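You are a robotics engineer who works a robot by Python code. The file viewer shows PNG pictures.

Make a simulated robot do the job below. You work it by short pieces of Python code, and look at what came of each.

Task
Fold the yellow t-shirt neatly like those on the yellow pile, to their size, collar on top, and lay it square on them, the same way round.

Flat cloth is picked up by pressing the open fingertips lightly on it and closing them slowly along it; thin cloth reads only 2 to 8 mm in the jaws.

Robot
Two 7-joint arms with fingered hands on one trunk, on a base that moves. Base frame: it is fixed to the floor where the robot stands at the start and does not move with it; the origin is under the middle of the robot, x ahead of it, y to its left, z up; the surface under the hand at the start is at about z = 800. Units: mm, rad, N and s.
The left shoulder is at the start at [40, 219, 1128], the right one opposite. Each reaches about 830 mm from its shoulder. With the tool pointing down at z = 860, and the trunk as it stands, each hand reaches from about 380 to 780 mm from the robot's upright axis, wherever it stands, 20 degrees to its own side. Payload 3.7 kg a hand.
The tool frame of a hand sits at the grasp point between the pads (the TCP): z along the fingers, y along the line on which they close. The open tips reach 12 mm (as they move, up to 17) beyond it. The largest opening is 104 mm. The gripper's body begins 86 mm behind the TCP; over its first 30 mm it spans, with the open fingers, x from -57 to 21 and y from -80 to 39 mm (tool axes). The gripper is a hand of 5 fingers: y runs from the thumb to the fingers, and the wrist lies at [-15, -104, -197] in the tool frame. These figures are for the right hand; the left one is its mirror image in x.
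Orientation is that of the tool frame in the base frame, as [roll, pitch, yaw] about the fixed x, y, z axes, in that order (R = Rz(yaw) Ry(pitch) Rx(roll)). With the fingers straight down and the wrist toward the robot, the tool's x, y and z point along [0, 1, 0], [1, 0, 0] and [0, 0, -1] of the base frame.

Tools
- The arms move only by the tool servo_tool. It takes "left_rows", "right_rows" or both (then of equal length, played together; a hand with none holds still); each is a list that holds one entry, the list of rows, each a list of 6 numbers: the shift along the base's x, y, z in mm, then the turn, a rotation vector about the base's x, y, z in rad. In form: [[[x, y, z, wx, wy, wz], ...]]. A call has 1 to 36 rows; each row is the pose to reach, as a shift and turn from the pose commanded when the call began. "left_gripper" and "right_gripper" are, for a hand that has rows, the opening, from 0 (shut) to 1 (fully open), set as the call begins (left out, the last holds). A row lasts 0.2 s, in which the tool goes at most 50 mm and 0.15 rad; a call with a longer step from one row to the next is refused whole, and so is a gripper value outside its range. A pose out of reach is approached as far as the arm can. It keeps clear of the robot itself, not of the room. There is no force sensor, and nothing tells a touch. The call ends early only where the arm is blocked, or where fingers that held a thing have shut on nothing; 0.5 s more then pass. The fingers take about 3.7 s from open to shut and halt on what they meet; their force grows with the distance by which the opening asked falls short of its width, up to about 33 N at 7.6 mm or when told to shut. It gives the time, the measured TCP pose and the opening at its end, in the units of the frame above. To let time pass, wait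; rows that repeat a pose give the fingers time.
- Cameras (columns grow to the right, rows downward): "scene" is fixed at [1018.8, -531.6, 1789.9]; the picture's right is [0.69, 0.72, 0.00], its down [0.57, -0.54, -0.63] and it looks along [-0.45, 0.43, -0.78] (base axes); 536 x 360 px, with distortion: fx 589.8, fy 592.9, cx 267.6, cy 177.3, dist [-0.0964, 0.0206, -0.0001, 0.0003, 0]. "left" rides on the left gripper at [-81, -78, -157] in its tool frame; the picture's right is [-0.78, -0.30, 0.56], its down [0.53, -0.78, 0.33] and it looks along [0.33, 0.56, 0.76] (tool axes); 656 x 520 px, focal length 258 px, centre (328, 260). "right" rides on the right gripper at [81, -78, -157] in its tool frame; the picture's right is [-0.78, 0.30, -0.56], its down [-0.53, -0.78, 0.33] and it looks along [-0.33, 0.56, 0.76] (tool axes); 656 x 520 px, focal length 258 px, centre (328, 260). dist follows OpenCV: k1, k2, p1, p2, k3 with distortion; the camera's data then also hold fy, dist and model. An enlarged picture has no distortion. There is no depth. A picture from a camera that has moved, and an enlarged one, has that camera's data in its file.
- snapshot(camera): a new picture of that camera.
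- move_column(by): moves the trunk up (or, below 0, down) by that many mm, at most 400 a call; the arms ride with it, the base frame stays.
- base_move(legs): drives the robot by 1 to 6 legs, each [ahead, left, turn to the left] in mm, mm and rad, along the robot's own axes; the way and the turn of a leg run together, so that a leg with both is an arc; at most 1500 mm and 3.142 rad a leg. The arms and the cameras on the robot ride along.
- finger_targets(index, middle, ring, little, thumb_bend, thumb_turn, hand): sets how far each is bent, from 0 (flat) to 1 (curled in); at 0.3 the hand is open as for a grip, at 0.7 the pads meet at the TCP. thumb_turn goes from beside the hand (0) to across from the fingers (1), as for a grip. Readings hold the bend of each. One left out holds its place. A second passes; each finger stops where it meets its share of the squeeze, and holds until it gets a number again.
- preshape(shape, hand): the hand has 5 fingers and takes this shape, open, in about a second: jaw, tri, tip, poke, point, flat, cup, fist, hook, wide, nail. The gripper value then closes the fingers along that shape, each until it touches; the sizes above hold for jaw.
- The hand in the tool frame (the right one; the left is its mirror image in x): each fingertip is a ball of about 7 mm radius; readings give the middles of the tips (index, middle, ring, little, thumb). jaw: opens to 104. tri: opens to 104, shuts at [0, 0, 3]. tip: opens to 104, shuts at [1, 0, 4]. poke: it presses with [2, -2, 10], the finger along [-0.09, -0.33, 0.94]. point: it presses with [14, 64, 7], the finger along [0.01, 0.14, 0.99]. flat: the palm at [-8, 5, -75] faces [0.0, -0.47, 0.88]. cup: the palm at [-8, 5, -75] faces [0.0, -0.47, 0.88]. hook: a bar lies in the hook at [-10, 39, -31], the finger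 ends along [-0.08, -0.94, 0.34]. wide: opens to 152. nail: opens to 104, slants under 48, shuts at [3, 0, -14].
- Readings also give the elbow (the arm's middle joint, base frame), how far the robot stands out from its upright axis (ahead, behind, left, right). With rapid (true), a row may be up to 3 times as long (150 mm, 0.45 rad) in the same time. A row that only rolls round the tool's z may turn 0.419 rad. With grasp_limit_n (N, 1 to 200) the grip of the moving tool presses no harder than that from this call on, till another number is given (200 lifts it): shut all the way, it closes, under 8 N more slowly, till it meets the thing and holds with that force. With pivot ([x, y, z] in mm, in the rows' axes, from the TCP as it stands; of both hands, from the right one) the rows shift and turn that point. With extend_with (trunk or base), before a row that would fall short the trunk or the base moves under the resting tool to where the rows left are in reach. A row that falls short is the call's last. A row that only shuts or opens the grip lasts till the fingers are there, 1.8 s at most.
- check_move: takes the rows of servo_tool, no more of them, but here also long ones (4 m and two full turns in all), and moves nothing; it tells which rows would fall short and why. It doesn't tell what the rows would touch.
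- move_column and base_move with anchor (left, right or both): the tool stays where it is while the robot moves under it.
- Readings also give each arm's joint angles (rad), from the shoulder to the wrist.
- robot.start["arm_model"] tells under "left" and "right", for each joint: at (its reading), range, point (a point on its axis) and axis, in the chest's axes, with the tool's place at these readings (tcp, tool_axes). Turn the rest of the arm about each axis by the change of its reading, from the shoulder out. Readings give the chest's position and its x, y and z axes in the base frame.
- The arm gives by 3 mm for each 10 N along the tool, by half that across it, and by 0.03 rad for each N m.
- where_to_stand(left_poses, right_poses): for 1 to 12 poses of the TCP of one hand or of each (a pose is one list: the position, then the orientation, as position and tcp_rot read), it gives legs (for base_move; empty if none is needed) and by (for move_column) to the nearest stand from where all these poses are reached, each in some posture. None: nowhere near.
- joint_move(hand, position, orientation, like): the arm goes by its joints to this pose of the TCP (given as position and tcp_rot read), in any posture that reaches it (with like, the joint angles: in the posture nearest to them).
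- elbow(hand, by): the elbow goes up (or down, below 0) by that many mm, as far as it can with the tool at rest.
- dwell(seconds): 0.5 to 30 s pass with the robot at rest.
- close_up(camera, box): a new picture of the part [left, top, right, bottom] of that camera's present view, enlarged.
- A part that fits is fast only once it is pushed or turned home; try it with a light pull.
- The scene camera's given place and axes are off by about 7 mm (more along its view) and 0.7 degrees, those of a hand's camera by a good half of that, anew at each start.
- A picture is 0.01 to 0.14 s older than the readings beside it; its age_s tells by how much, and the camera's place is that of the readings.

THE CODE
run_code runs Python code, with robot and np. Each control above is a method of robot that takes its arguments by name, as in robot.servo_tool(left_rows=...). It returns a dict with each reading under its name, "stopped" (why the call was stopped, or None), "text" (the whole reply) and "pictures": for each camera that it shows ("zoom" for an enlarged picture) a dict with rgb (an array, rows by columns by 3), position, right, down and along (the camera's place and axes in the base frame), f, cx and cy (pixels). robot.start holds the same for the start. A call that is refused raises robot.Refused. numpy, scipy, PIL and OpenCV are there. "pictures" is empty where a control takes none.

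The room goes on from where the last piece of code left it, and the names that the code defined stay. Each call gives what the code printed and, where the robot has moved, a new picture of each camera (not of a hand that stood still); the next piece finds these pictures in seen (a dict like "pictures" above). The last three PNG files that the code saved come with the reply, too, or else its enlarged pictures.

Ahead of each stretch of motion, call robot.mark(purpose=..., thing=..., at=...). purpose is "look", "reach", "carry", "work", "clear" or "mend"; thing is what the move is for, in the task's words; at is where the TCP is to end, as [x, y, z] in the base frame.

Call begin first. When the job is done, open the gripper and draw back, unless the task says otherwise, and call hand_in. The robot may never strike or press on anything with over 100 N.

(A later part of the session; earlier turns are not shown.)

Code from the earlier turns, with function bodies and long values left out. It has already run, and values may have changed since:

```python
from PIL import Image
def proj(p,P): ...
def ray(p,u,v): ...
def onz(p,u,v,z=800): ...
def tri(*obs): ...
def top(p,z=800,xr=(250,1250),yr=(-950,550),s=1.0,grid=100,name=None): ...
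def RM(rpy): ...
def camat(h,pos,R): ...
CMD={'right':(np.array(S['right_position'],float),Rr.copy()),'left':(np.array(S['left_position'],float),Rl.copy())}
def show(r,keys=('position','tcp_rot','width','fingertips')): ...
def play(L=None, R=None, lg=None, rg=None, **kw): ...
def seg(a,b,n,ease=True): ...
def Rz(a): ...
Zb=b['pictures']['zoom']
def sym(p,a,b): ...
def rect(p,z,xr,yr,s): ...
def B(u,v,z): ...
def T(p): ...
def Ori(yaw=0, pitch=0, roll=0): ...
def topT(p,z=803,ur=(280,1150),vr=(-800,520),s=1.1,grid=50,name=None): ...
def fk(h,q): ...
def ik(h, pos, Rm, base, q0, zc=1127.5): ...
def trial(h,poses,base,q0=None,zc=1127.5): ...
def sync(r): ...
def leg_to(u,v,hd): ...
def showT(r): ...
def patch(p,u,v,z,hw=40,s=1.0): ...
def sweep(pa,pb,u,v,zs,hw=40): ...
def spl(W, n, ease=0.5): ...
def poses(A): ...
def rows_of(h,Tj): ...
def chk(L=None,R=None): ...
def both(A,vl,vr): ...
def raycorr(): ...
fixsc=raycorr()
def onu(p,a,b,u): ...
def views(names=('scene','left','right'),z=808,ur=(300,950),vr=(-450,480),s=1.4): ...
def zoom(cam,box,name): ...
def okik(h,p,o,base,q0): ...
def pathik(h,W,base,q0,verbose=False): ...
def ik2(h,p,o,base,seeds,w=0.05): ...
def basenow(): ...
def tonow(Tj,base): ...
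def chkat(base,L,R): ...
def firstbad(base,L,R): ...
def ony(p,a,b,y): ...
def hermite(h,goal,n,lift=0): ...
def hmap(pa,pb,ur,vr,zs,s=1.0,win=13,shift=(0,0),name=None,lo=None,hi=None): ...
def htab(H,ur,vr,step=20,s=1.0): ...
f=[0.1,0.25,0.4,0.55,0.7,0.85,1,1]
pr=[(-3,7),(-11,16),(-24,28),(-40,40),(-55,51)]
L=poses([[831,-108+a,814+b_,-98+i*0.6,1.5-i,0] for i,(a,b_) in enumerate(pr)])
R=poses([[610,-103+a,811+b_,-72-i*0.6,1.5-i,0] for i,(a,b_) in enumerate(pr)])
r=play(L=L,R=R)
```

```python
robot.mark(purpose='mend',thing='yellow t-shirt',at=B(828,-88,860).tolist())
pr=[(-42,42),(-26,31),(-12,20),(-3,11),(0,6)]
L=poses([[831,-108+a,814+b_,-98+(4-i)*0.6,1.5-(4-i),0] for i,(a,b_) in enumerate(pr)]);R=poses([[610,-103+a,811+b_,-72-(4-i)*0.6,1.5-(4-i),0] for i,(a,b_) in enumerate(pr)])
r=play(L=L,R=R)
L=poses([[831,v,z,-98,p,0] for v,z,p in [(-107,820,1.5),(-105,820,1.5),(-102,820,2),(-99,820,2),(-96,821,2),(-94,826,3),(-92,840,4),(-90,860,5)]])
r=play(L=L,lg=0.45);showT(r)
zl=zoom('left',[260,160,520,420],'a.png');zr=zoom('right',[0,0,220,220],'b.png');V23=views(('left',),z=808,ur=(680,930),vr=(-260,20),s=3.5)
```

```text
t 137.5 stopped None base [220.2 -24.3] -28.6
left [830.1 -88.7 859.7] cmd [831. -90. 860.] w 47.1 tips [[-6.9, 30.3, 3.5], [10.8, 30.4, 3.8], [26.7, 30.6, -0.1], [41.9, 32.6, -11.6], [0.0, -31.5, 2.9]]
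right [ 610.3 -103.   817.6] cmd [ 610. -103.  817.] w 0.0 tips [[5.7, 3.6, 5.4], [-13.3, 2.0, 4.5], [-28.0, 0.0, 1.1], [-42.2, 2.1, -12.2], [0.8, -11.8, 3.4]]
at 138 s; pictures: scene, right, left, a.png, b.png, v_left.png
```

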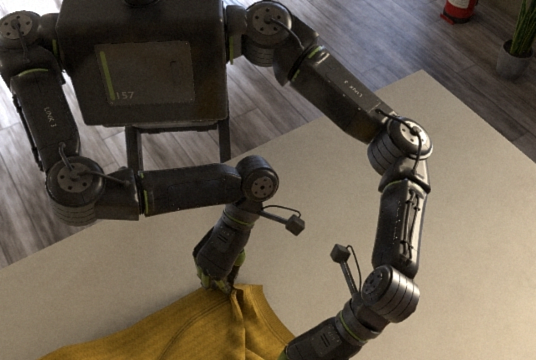

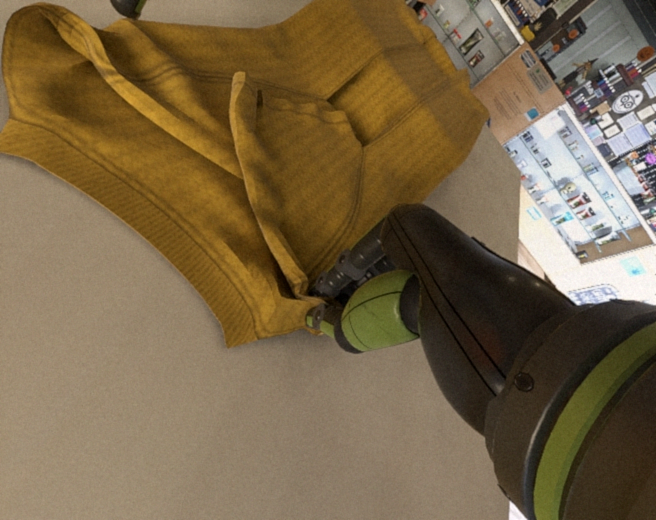

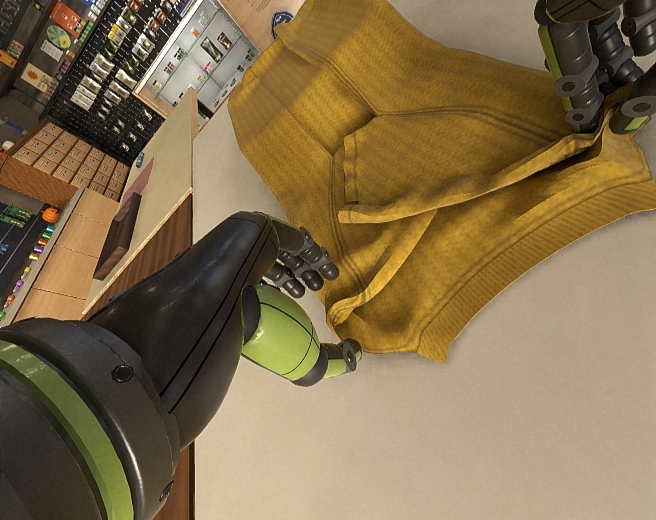

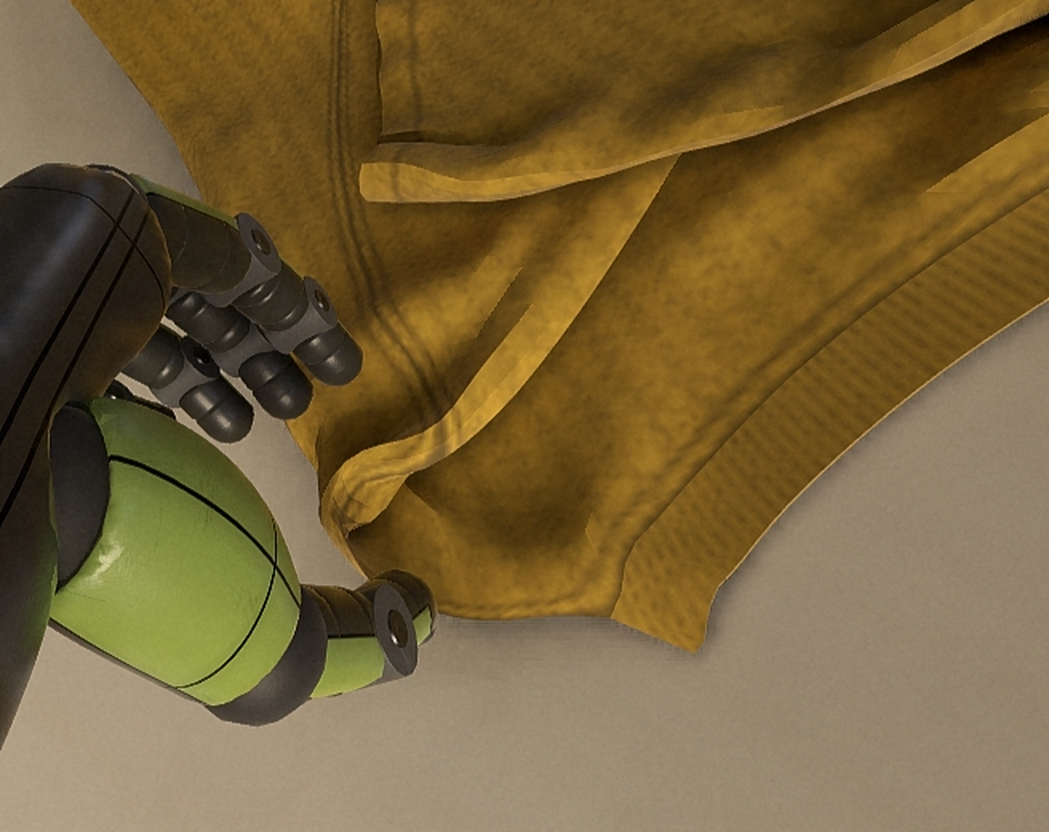

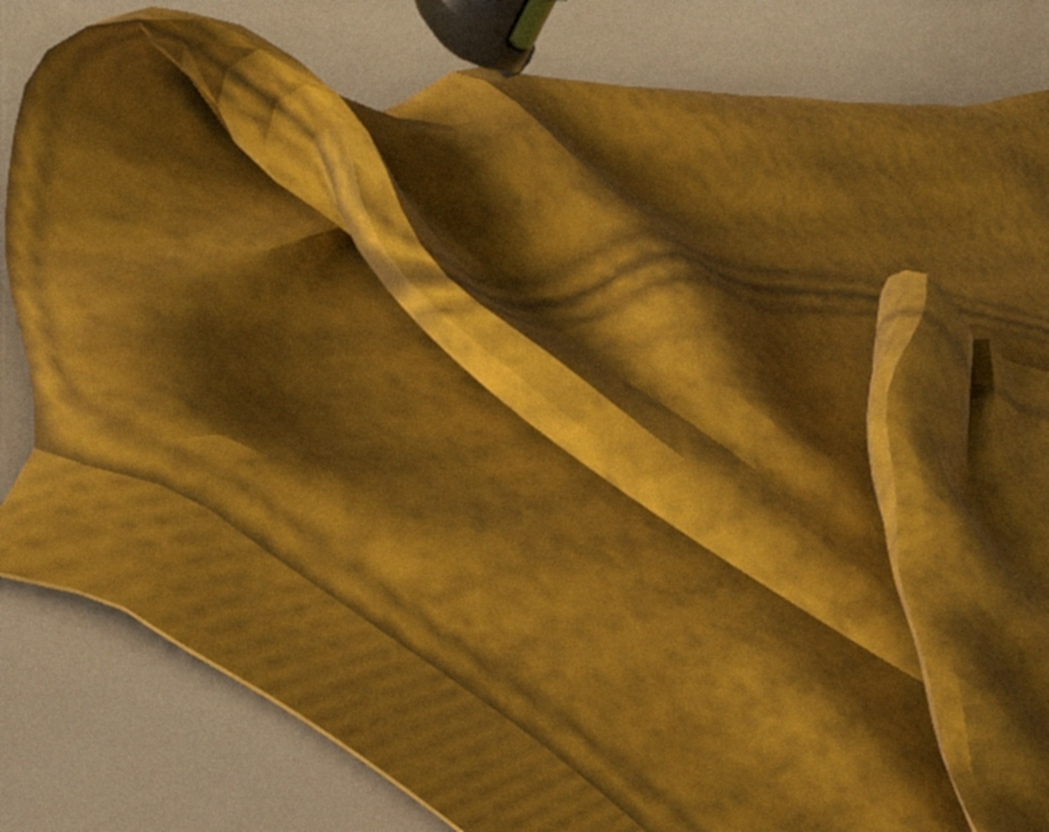

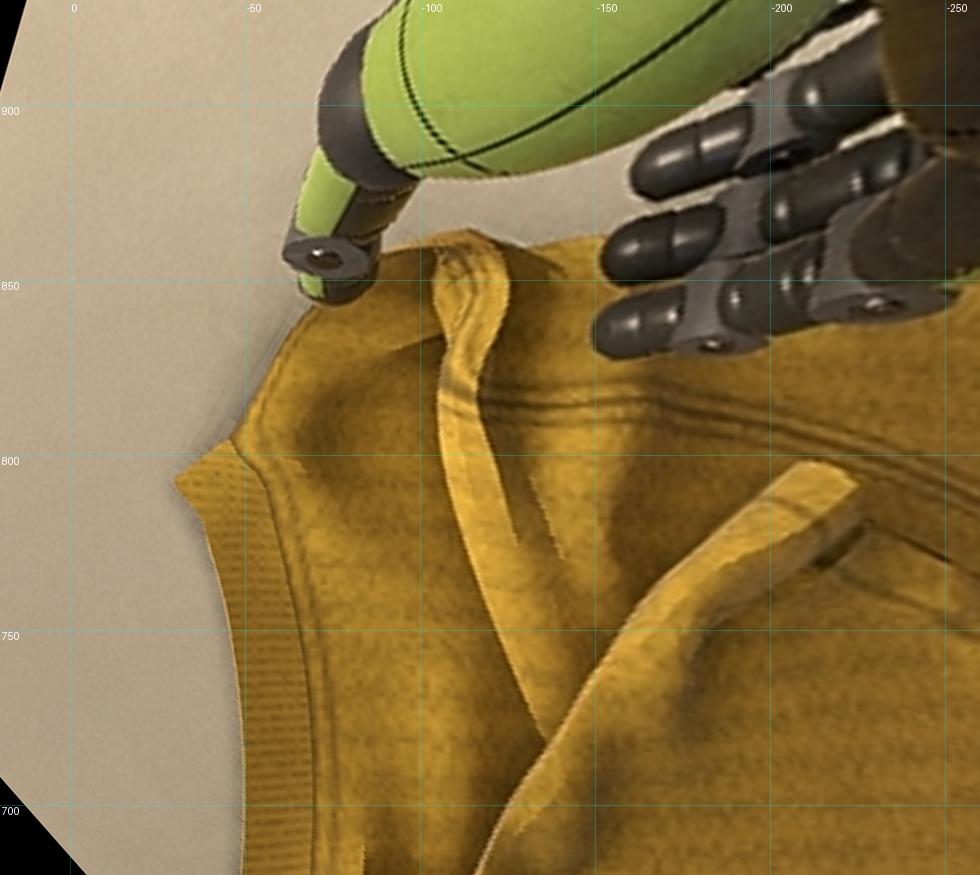

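```python
L=poses([[u,v,z,-98,4,0] for u,v,z in [(829,-87,855),(827,-84,846),(826,-83,834),(826,-83,824),(826,-83,817),(826,-83,813)]])
robot.mark(purpose='mend',thing='yellow t-shirt',at=B(826,-110,814).tolist())
r=play(L=L,lg=0.62);showT(r)
zoom('left',[260,190,480,420],'a.png')
n=11
L=poses([[826+1*min(1,(i+1)/10),-83-27*min(1,(i+1)/10),813-0.8*min(1,(i+1)/10),-98,4+2*min(1,(i+1)/10),0] for i in range(n)])
r=play(L=L,lg=0);showT(r)
zoom('left',[260,190,480,420],'b.png');zoom('right',[0,0,220,220],'c.png')
```

```text
t 139.0 stopped None base [220.2 -24.3] -28.6
left [825.8 -82.8 815.5] cmd [826. -83. 813.] w 63.9 tips [[-5.9, 39.0, 4.0], [11.5, 39.1, 4.2], [28.0, 40.0, 0.4], [41.3, 42.1, -12.2], [-0.3, -41.5, 2.7]]
right [ 610.1 -102.9  817.7] cmd [ 610. -103.  817.] w 0.0 tips [[5.7, 3.6, 5.4], [-13.3, 2.0, 4.5], [-28.0, 0.0, 1.1], [-42.2, 2.1, -12.2], [0.8, -11.8, 3.4]]
t 141.7 stopped None base [220.2 -24.3] -28.6
left [ 827.1 -111.1  816.6] cmd [ 827.  -110.   812.2] w 3.1 tips [[-7.2, 2.1, 4.0], [11.2, 5.9, 3.8], [27.6, 3.2, 1.0], [43.0, 7.5, -12.0], [0.2, -19.0, 3.4]]
right [ 610.1 -103.   817.6] cmd [ 610. -103.  817.] w 0.0 tips [[5.7, 3.6, 5.4], [-12.5, 2.5, 4.3], [-28.0, 0.0, 1.1], [-42.2, 2.1, -12.2], [0.8, -11.8, 3.4]]
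at 143 s; pictures: scene, left, a.png, b.png, c.png
```

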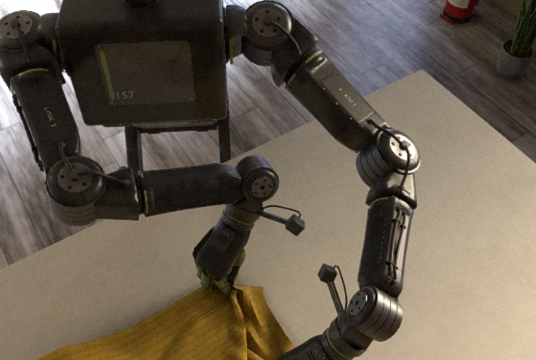

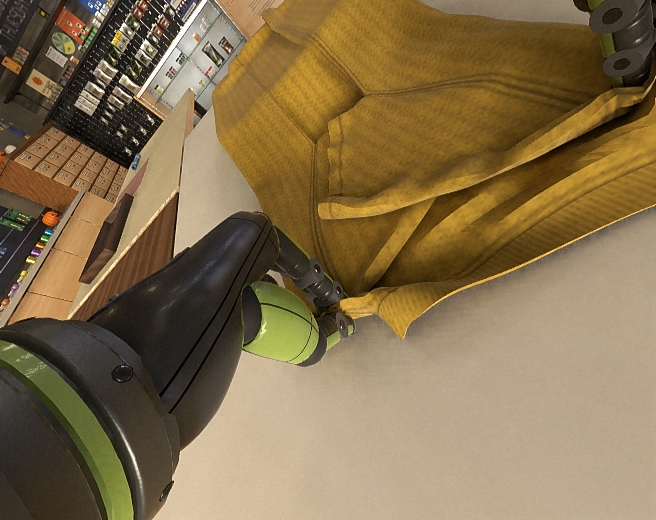

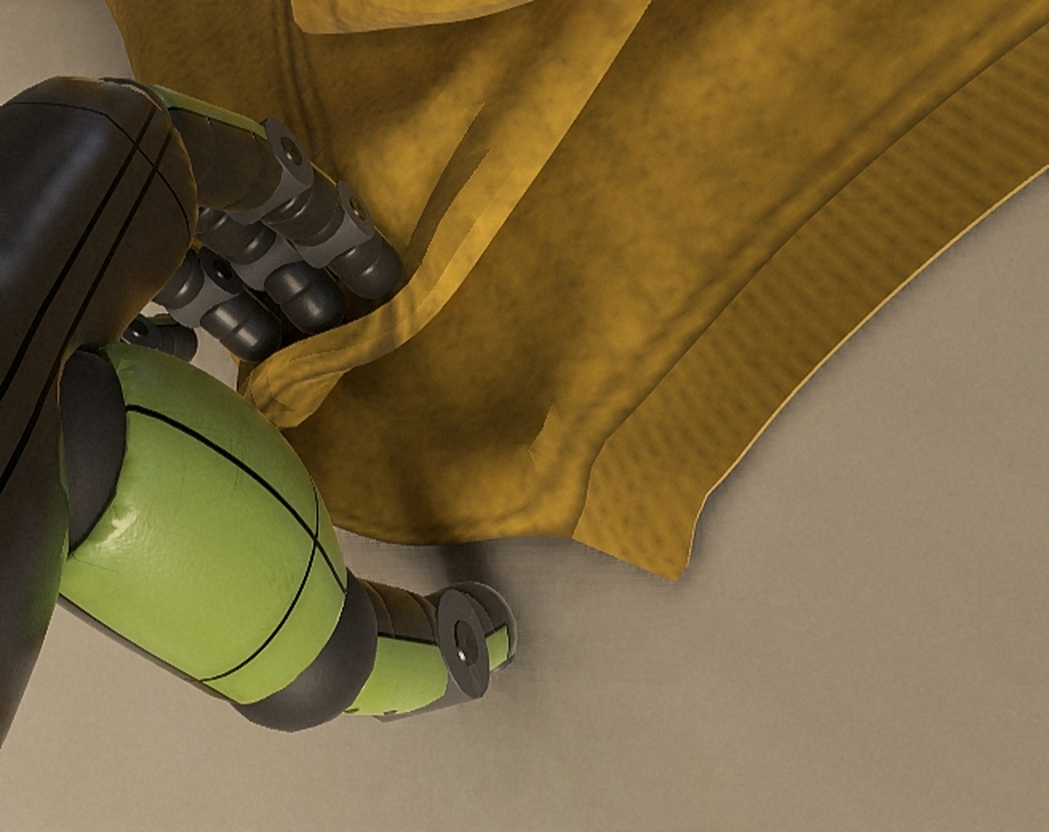

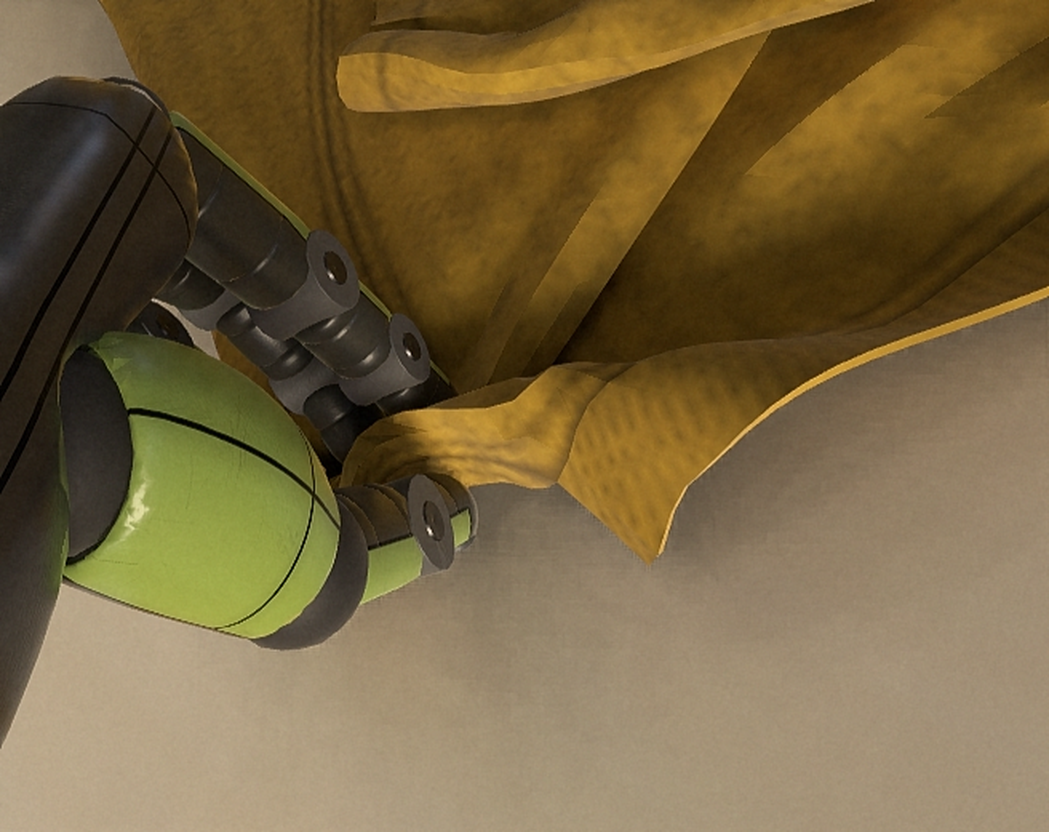

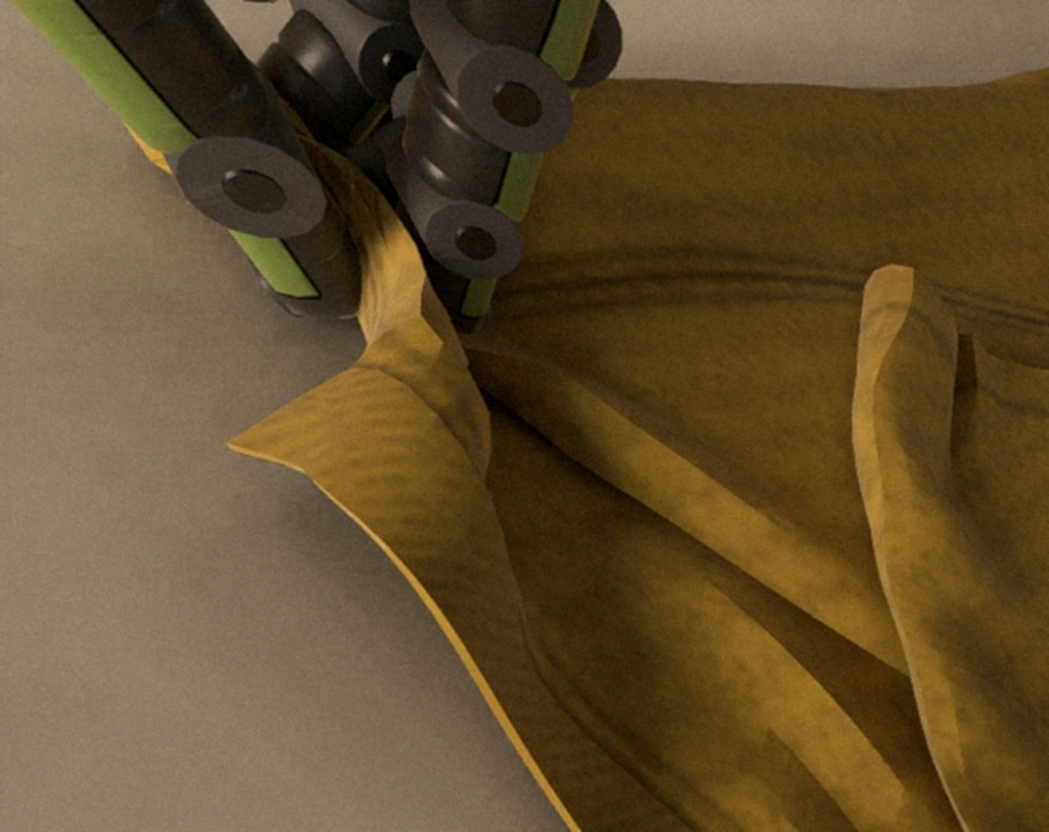

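```python
pr=[(-3,7),(-12,17),(-28,31),(-50,52),(-76,78),(-103,105),(-128,130),(-150,150),(-166,163),(-175,168)]
n=len(pr)
L=poses([[827,-110+a*0.97,815+b_,-98+8*(i+1)/n,6-14*(i+1)/n,0] for i,(a,b_) in enumerate(pr)]);R=poses([[610-2*(i+1)/n,-103+a,815+b_,-72-8*(i+1)/n,1.5-9.5*(i+1)/n,0] for i,(a,b_) in enumerate(pr)])
if chk(L,R):
    robot.mark(purpose='work',thing='yellow t-shirt',at=B(827,-280,983).tolist())
    r=play(L=L,R=R);showT(r)
    zoom('scene',[0,200,330,360],'c.png')
```

```text
every row is in reach
left fingertips at the last pose, as now bent (base frame): [[758.0, -421.0, 979.0], [775.0, -426.0, 979.0], [792.0, -426.0, 982.0], [806.0, -433.0, 995.0], [766.0, -407.0, 982.0]]
right fingertips at the last pose, as now bent (base frame): [[555.0, -384.0, 977.0], [536.0, -383.0, 978.0], [521.0, -381.0, 982.0], [507.0, -385.0, 994.0], [550.0, -369.0, 982.0]]
t 145.8 stopped None base [220.2 -24.3] -28.6
left [ 827.  -279.5  983. ] cmd [ 827.  -279.8  983. ] w 0.0 tips [[-7.2, 2.1, 4.0], [11.2, 3.1, 4.6], [28.5, -0.4, 1.2], [42.4, 2.4, -12.1], [-0.7, -13.1, 4.1]]
right [ 607.5 -278.5  983.3] cmd [ 608. -278.  983.] w 0.0 tips [[5.6, 3.4, 4.3], [-12.5, 2.5, 4.3], [-28.0, 0.0, 1.1], [-42.2, 2.1, -12.2], [-0.1, -12.0, 2.5]]
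at 146 s; pictures: scene, right, left, c.png
```

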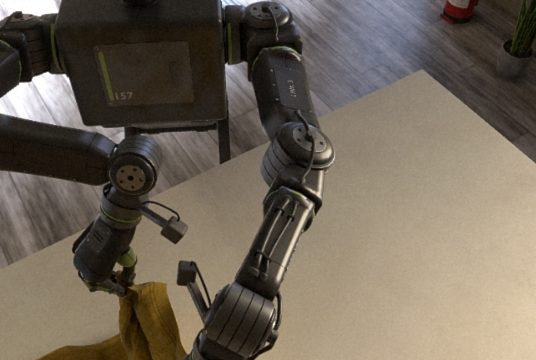

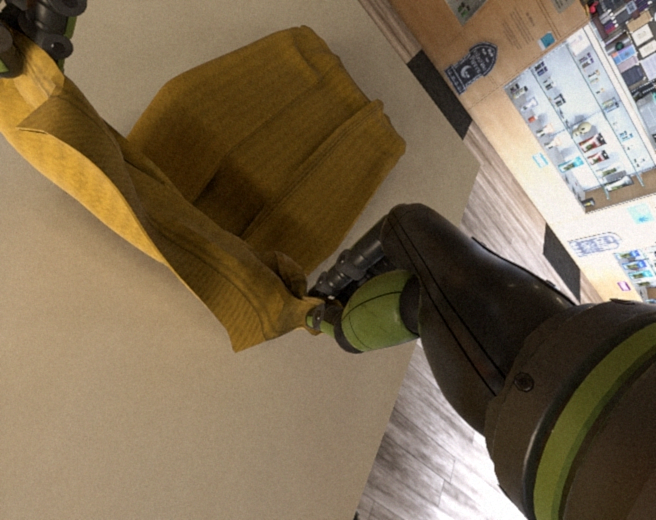

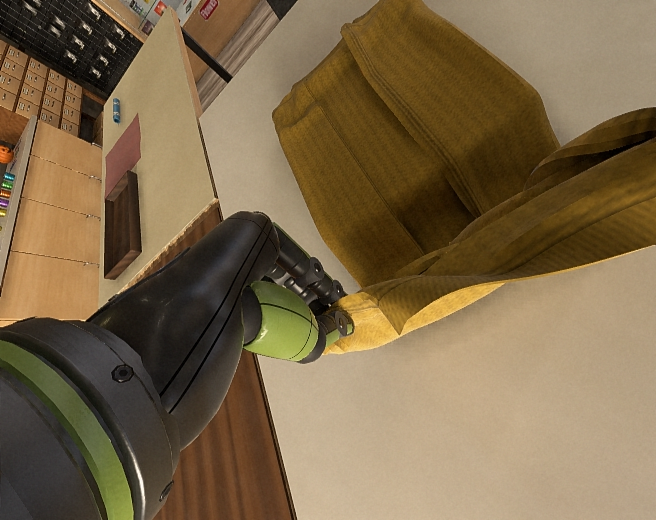

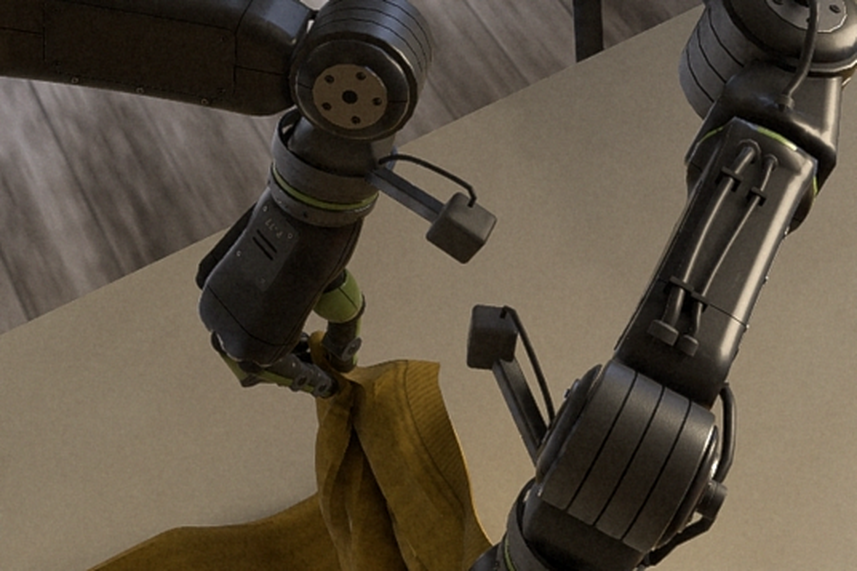

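```python
robot.mark(purpose='work',thing='yellow t-shirt',at=B(827,-612,983).tolist())
r=robot.base_move(legs=[leg_to(220,-357,-28.6)]);sync(r);showT(r)
zoom('scene',[0,270,160,360],'c.png')
```

```text
t 149.2 stopped None base [ 214.  -365.8] -28.6
left [ 823.1 -620.2  982.4] cmd [ 823.1 -620.2  982.4] w 0.0 tips [[-7.2, 2.1, 4.0], [11.2, 3.1, 4.6], [28.5, -0.4, 1.2], [42.4, 2.4, -12.1], [-0.7, -13.1, 4.1]]
right [ 604.6 -618.3  982.5] cmd [ 604.6 -618.3  982.5] w 0.0 tips [[5.6, 3.4, 4.3], [-12.5, 2.5, 4.3], [-28.0, 0.0, 1.1], [-42.2, 2.1, -12.2], [-0.1, -12.0, 2.5]]
at 150 s; pictures: scene, right, left, c.png
```

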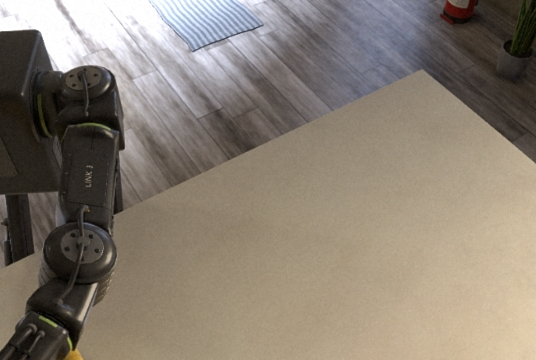

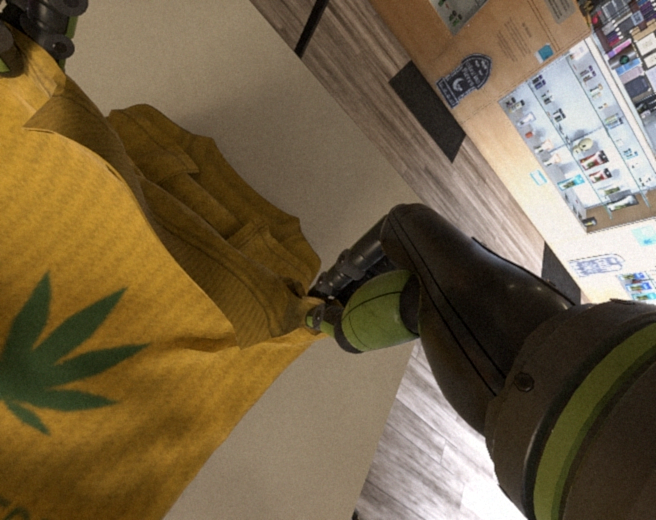

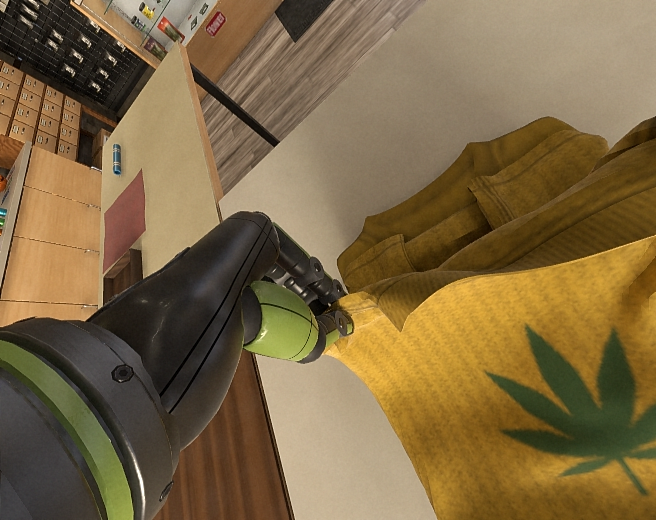

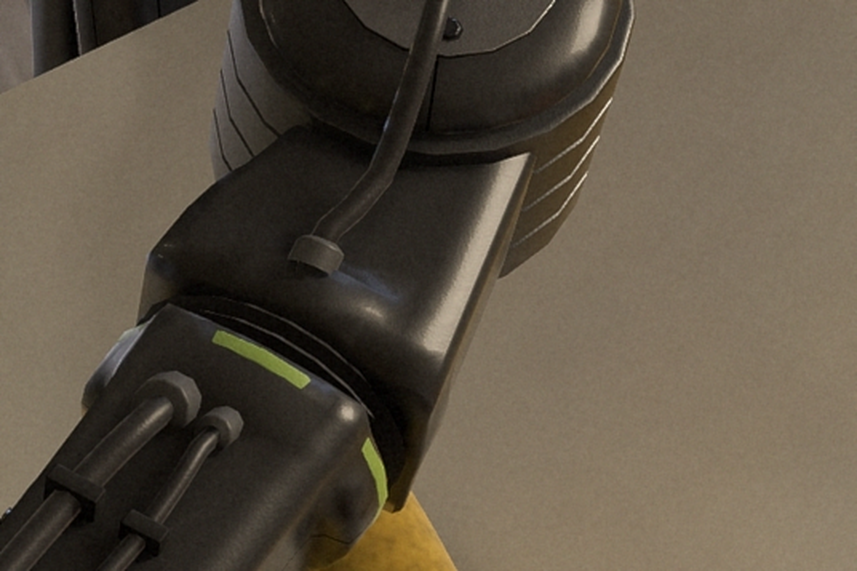

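```python
zl=zoom('left',[380,220,656,520],'a.png');zr=zoom('right',[0,200,300,520],'b.png')
for n,pa,pb in (('leaf tip',(524,324),(50,271)),('stem',(647,494),(50,436))):
    pass
BASE3=(222,-535,-28.6)
Lp=[[823,-620,983,-90,-8,0],[827,-650,930,-88,-25,0],[827,-660,893,-86,-38,0],[827,-700,893,-86,-15,0],[827,-775,893,-86,0,0],[827,-760,1000,-86,0,0]]
Rp=[[605,-618,983,-80,-8,0],[608,-650,930,-82,-25,0],[608,-668,893,-84,-38,0],[608,-700,893,-84,-15,0],[608,-775,893,-84,0,0],[608,-760,1000,-84,0,0]]
t=chkat(BASE3,Lp,Rp);print(t)
if t.startswith('every'):
    r=robot.base_move(legs=[leg_to(*BASE3)],anchor='both');sync(r);showT(r)
    zoom('scene',[0,270,160,360],'c.png')
```

```text
every row is in reach
t 153.4 stopped None base [ 218.9 -534.9] -28.6
left [ 820.5 -617.7  982.2] cmd [ 820.5 -617.7  982.2] w 0.0 tips [[-7.2, 2.1, 4.0], [11.2, 3.1, 4.6], [28.5, -0.4, 1.2], [42.4, 2.4, -12.1], [-0.7, -13.1, 4.1]]
right [ 603.5 -616.3  982.8] cmd [ 603.5 -616.3  982.8] w 0.0 tips [[5.6, 3.4, 4.3], [-12.5, 2.5, 4.3], [-28.0, 0.0, 1.1], [-42.2, 2.1, -12.2], [-0.1, -12.0, 2.5]]
at 154 s; pictures: scene, a.png, b.png, c.png
```

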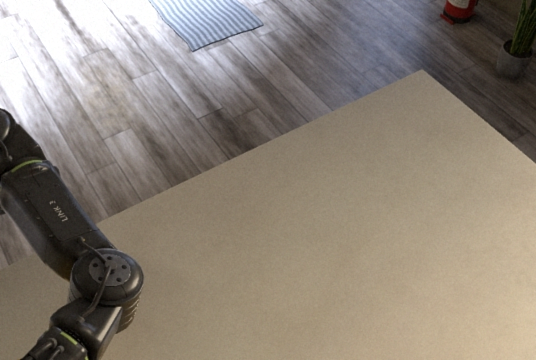

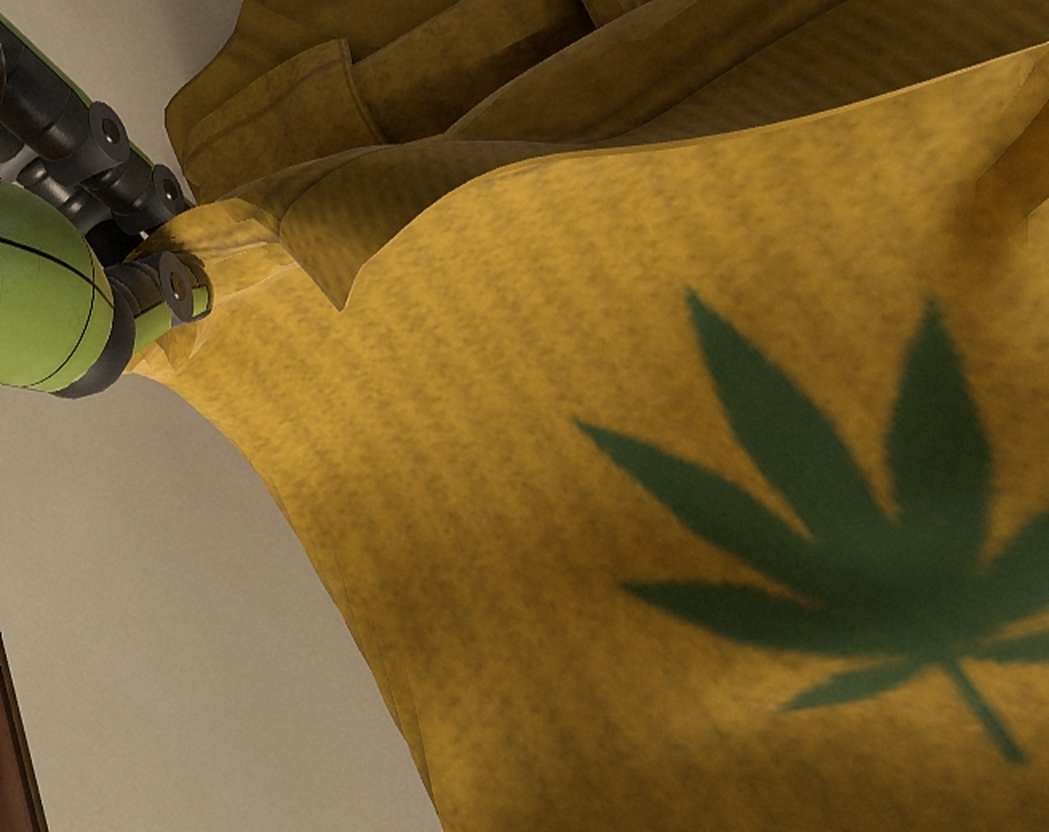

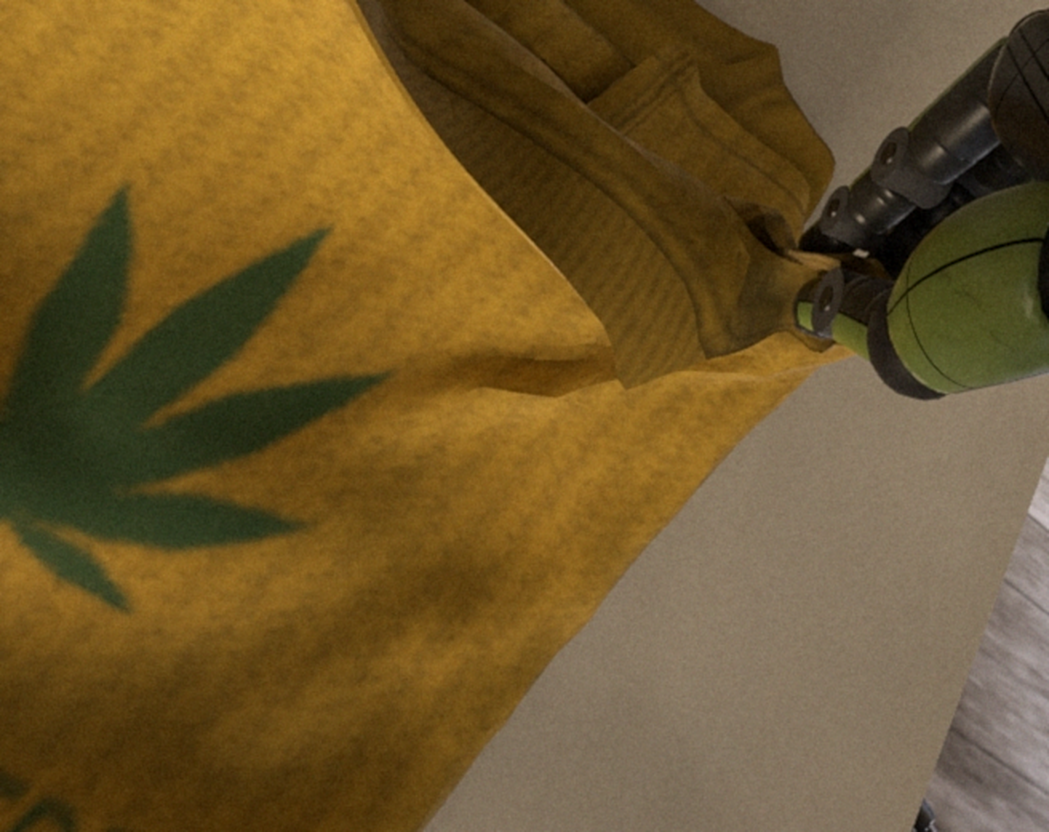

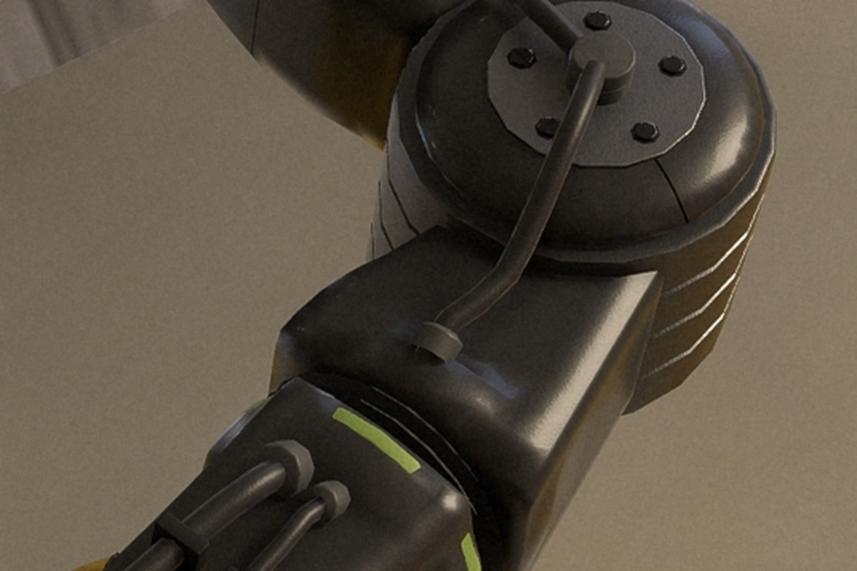

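```python
for n,pa,pb in (('leaf tip',(932,298),(330,229)),('side tip',(690,289),(127,185))):
    X,e=tri((zl,pa[0]/1.6,pa[1]/1.6),(zr,pb[0]/1.6,pb[1]/1.6));print(n,T(X).round(),e)
Lw=spl([[820.5,-618,982,-90,-8,0],[825,-634,945,-88,-22,0],[828,-644,905,-86,-36,0]],7)
Rw=spl([[603.5,-616,983,-80,-8,0],[605,-637,945,-82,-22,0],[606,-650,905,-84,-36,0]],7)
L,R=poses(Lw),poses(Rw)
if chk(L,R):
    robot.mark(purpose='work',thing='yellow t-shirt',at=B(828,-644,905).tolist())
    r=play(L=L,R=R);showT(r)
    V24=views(('left','right'),z=878,ur=(520,930),vr=(-820,-330),s=2)
    zoom('scene',[0,270,160,360],'c.png')
```

```text
leaf tip [ 701. -549. 1001.] [3.6, 3.6]
side tip [ 726. -550.  998.] [8.9, 8.9]
every row is in reach
left fingertips at the last pose, as now bent (base frame): [[694.0, -780.0, 901.0], [713.0, -782.0, 899.0], [729.0, -784.0, 904.0], [743.0, -794.0, 914.0], [701.0, -768.0, 909.0]]
right fingertips at the last pose, as now bent (base frame): [[487.0, -749.0, 899.0], [468.0, -747.0, 900.0], [453.0, -745.0, 904.0], [438.0, -753.0, 913.0], [481.0, -736.0, 909.0]]
t 156.0 stopped None base [ 218.8 -534.7] -28.6
left [ 827.9 -644.9  905.5] cmd [ 828. -644.  905.] w 0.0 tips [[-7.2, 2.1, 4.0], [11.2, 3.1, 4.6], [28.5, -0.4, 1.2], [42.4, 2.4, -12.1], [-1.7, -11.5, 3.8]]
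right [ 605.2 -650.8  904.2] cmd [ 606. -650.  905.] w 0.0 tips [[6.0, 3.1, 4.0], [-12.5, 2.5, 4.3], [-28.0, 0.0, 1.1], [-42.2, 2.1, -12.2], [-0.1, -12.0, 2.5]]
at 157 s; pictures: scene, right, left, v_left.png, v_right.png, c.png
```

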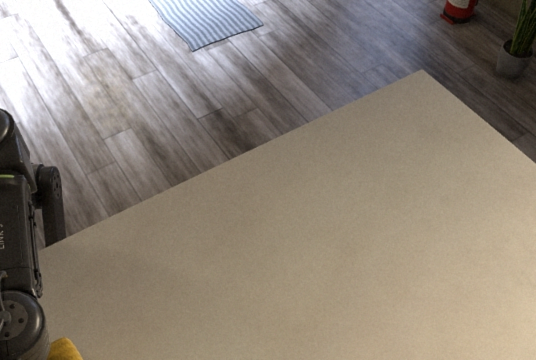

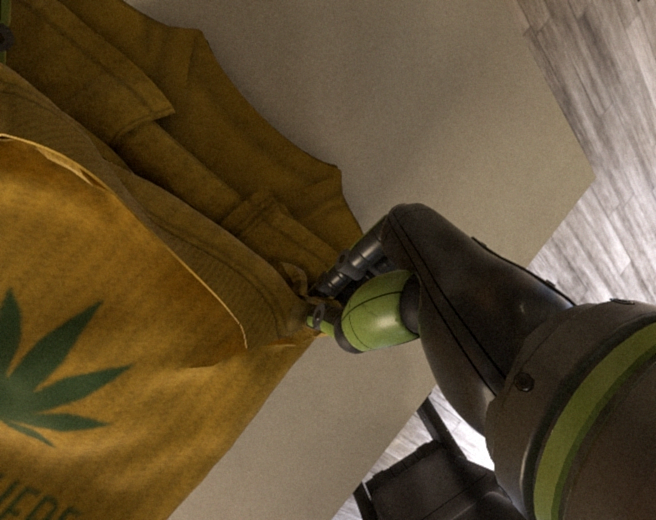

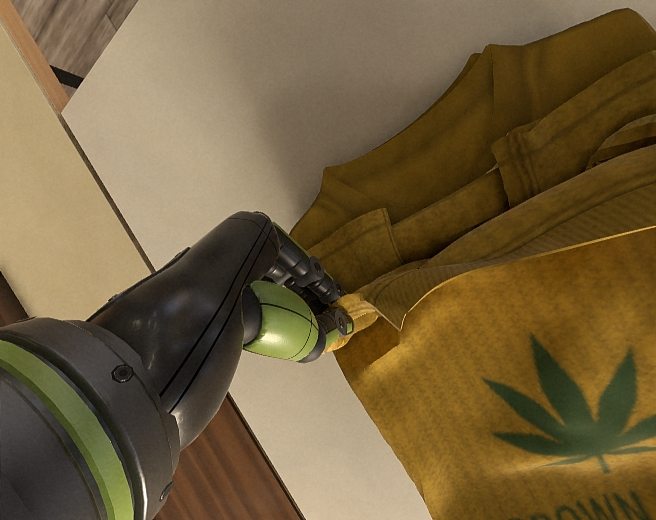

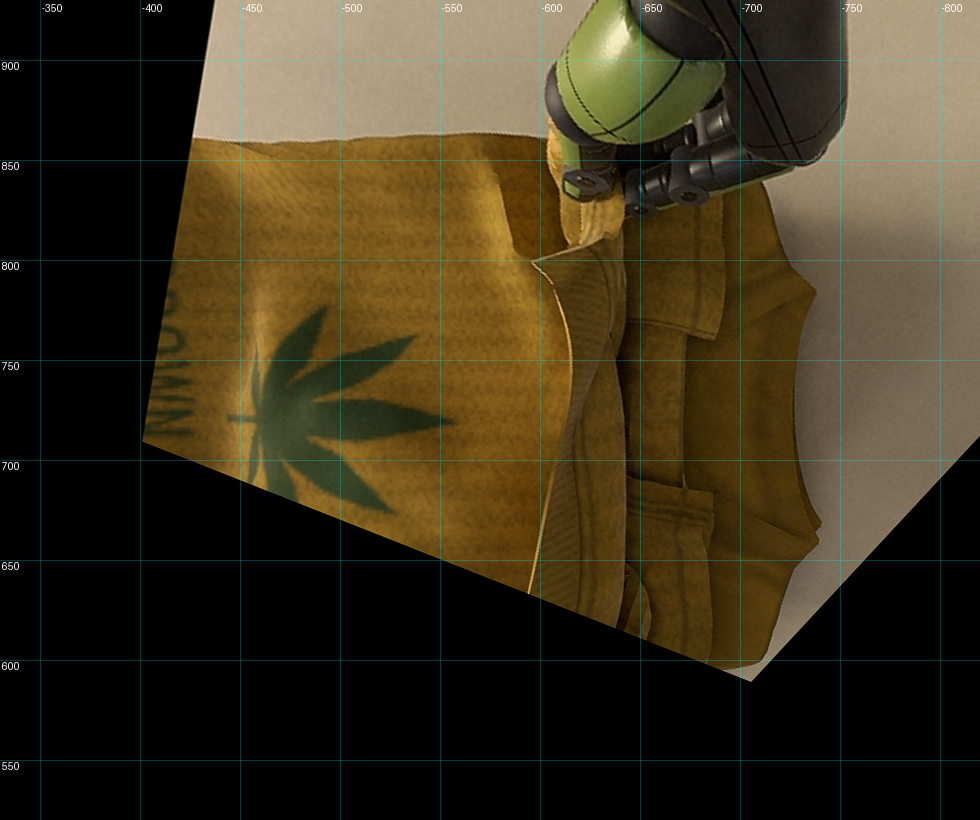

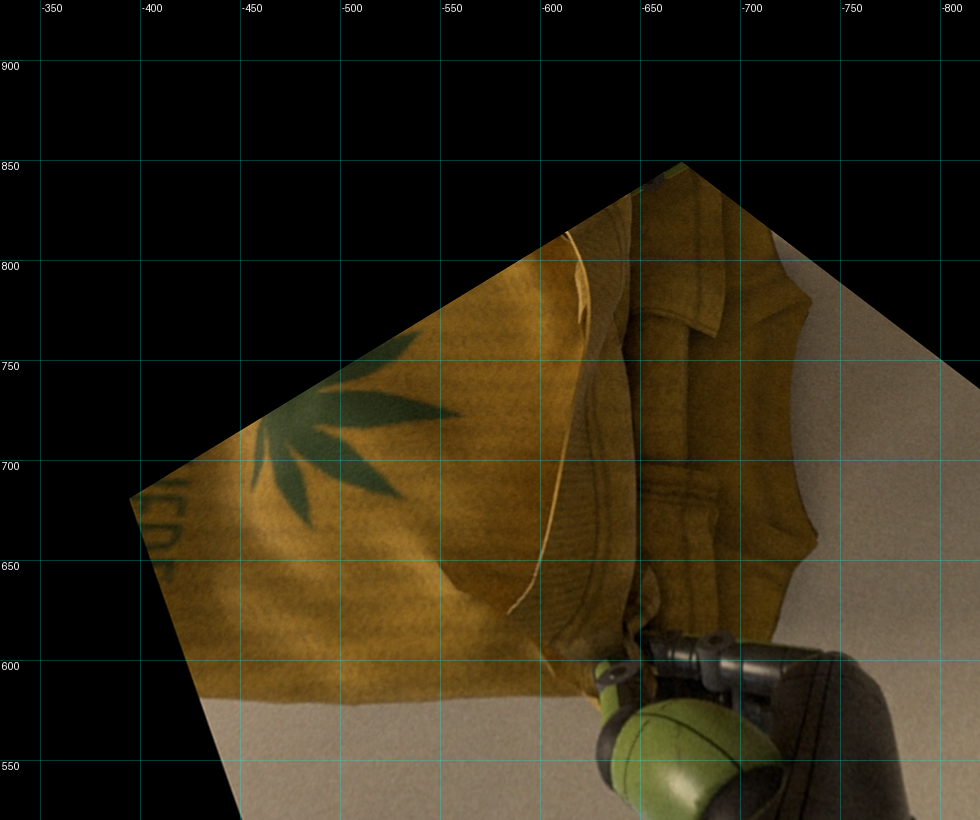

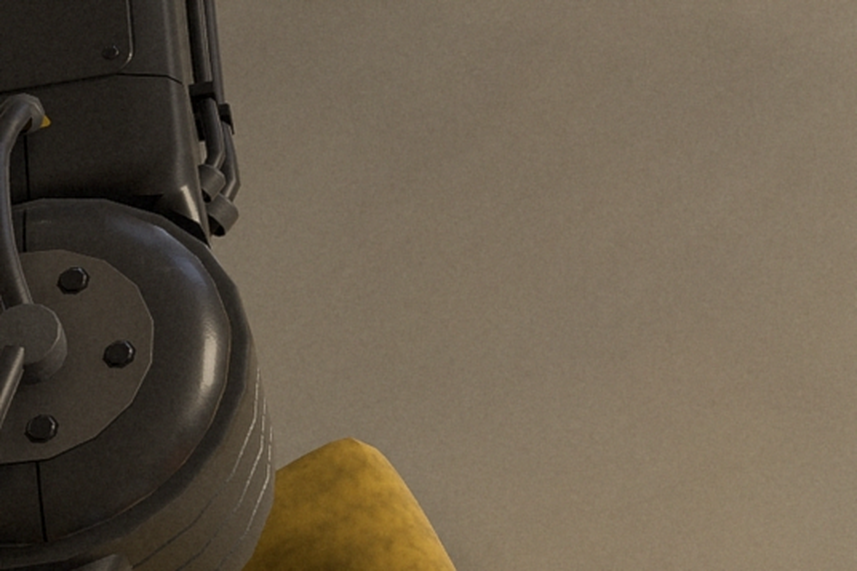

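```python
zs2=fixsc(robot.close_up(camera='scene',box=[0,300,120,360])['pictures']['zoom'])
ims=[topT(fixsc(Zb),z=850,ur=(540,660),vr=(-470,-330),s=4,grid=20),topT(zs2,z=880,ur=(540,660),vr=(-470,-330),s=4,grid=20)]
W=Image.new('RGB',(sum(i.width for i in ims),ims[0].height));x=0
for i in ims:W.paste(i,(x,0));x+=i.width
W.save('a.png')
zl=zoom('left',[330,130,656,520],'b.png');zr=zoom('right',[0,100,340,520],'c.png')
ur,vr=(570,880),(-760,-400)
H=hmap(zl,zr,ur,vr,list(range(840,940,2)),shift=(4,-2));htab(H,ur,vr,step=16)
```

```text
-408 -424 -440 -456 -472 -488 -504 -520 -536 -552 -568 -584 -600 -616 -632 -648 -664 -680 -696 -712 -728 -744
 872    .    .    .    .    .    .    .    .    .    .    .    .    .    .    .    .    .    .    .    .    .    .
 856    .    .    .    .    .    .    .    .    .    .    .    .    .    .    .    .    .    .    .    .    .    .
 840    .    .    .    .    .    .    .    .    .    .    .    .    .  840    .    .    .    .    .    .    .    .
 824    .    .    .    .    .    .    .    .    .    .    .    .    .    .    .    .    .    .    .    .    .    .
 808    .    .    .    .    .    .    .    .    .    .    .    .    .    .  840    .    .    .    .    .    .    .
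 792    .    .    .    .    .    .    .    .    .    .    .  872    .    .  856  848    .    .    .    .    .    .
 776    .    .    .    .    .    .    .    .    .    .    .  870  878    .  854  878    .    .    .    .    .    .
 760    .    .    .    .    .    .    .    .    .  868  872  872  878    .  878  882  876  872    .    .    .    .
 744    .    .    .    .    .    .    .  868  872  872  872  872  874  876  890  892  848  860  856    .    .    .
 728    .    .    .    .  872  880  878  878  878  878  874  874  874  908  900  896  882  862  860  840    .    .
 712  846  856  864    .    .  882  886  886  882  878  880  880  880  912  926  902  882  872  856    .    .    .
 696  840    .    .    .    .  884  886  890  892  890  888  888  884    .  924  922  892  894    .    .    .    .
 680    .    .    .    .    .    .  888  888  890  846  892  890  852    .    .  928  892    .    .    .    .    .
 664    .    .    .  840    .    .    .    .    .    .  896  840  846    .    .  916    .    .    .    .    .    .
 648    .    .    .    .    .  840  848    .    .    .  840  842  860    .    .    .    .    .    .    .    .    .
 632    .    .    .    .    .    .    .    .    .    .    .  840    .    .  872    .    .    .    .    .    .    .
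 616    .    .    .    .    .    .    .    .    .    .    .    .    .    .  852  852    .    .    .    .    .    .
 600    .    .    .    .    .    .    .    .    .    .    .    .    .    .  840  844    .    .    .    .    .    .
 584    .    .    .    .    .    .    .    .    .    .    .    .    .    .    .    .    .    .    .    .    .    .
at 163 s; pictures: a.png, b.png, c.png
```

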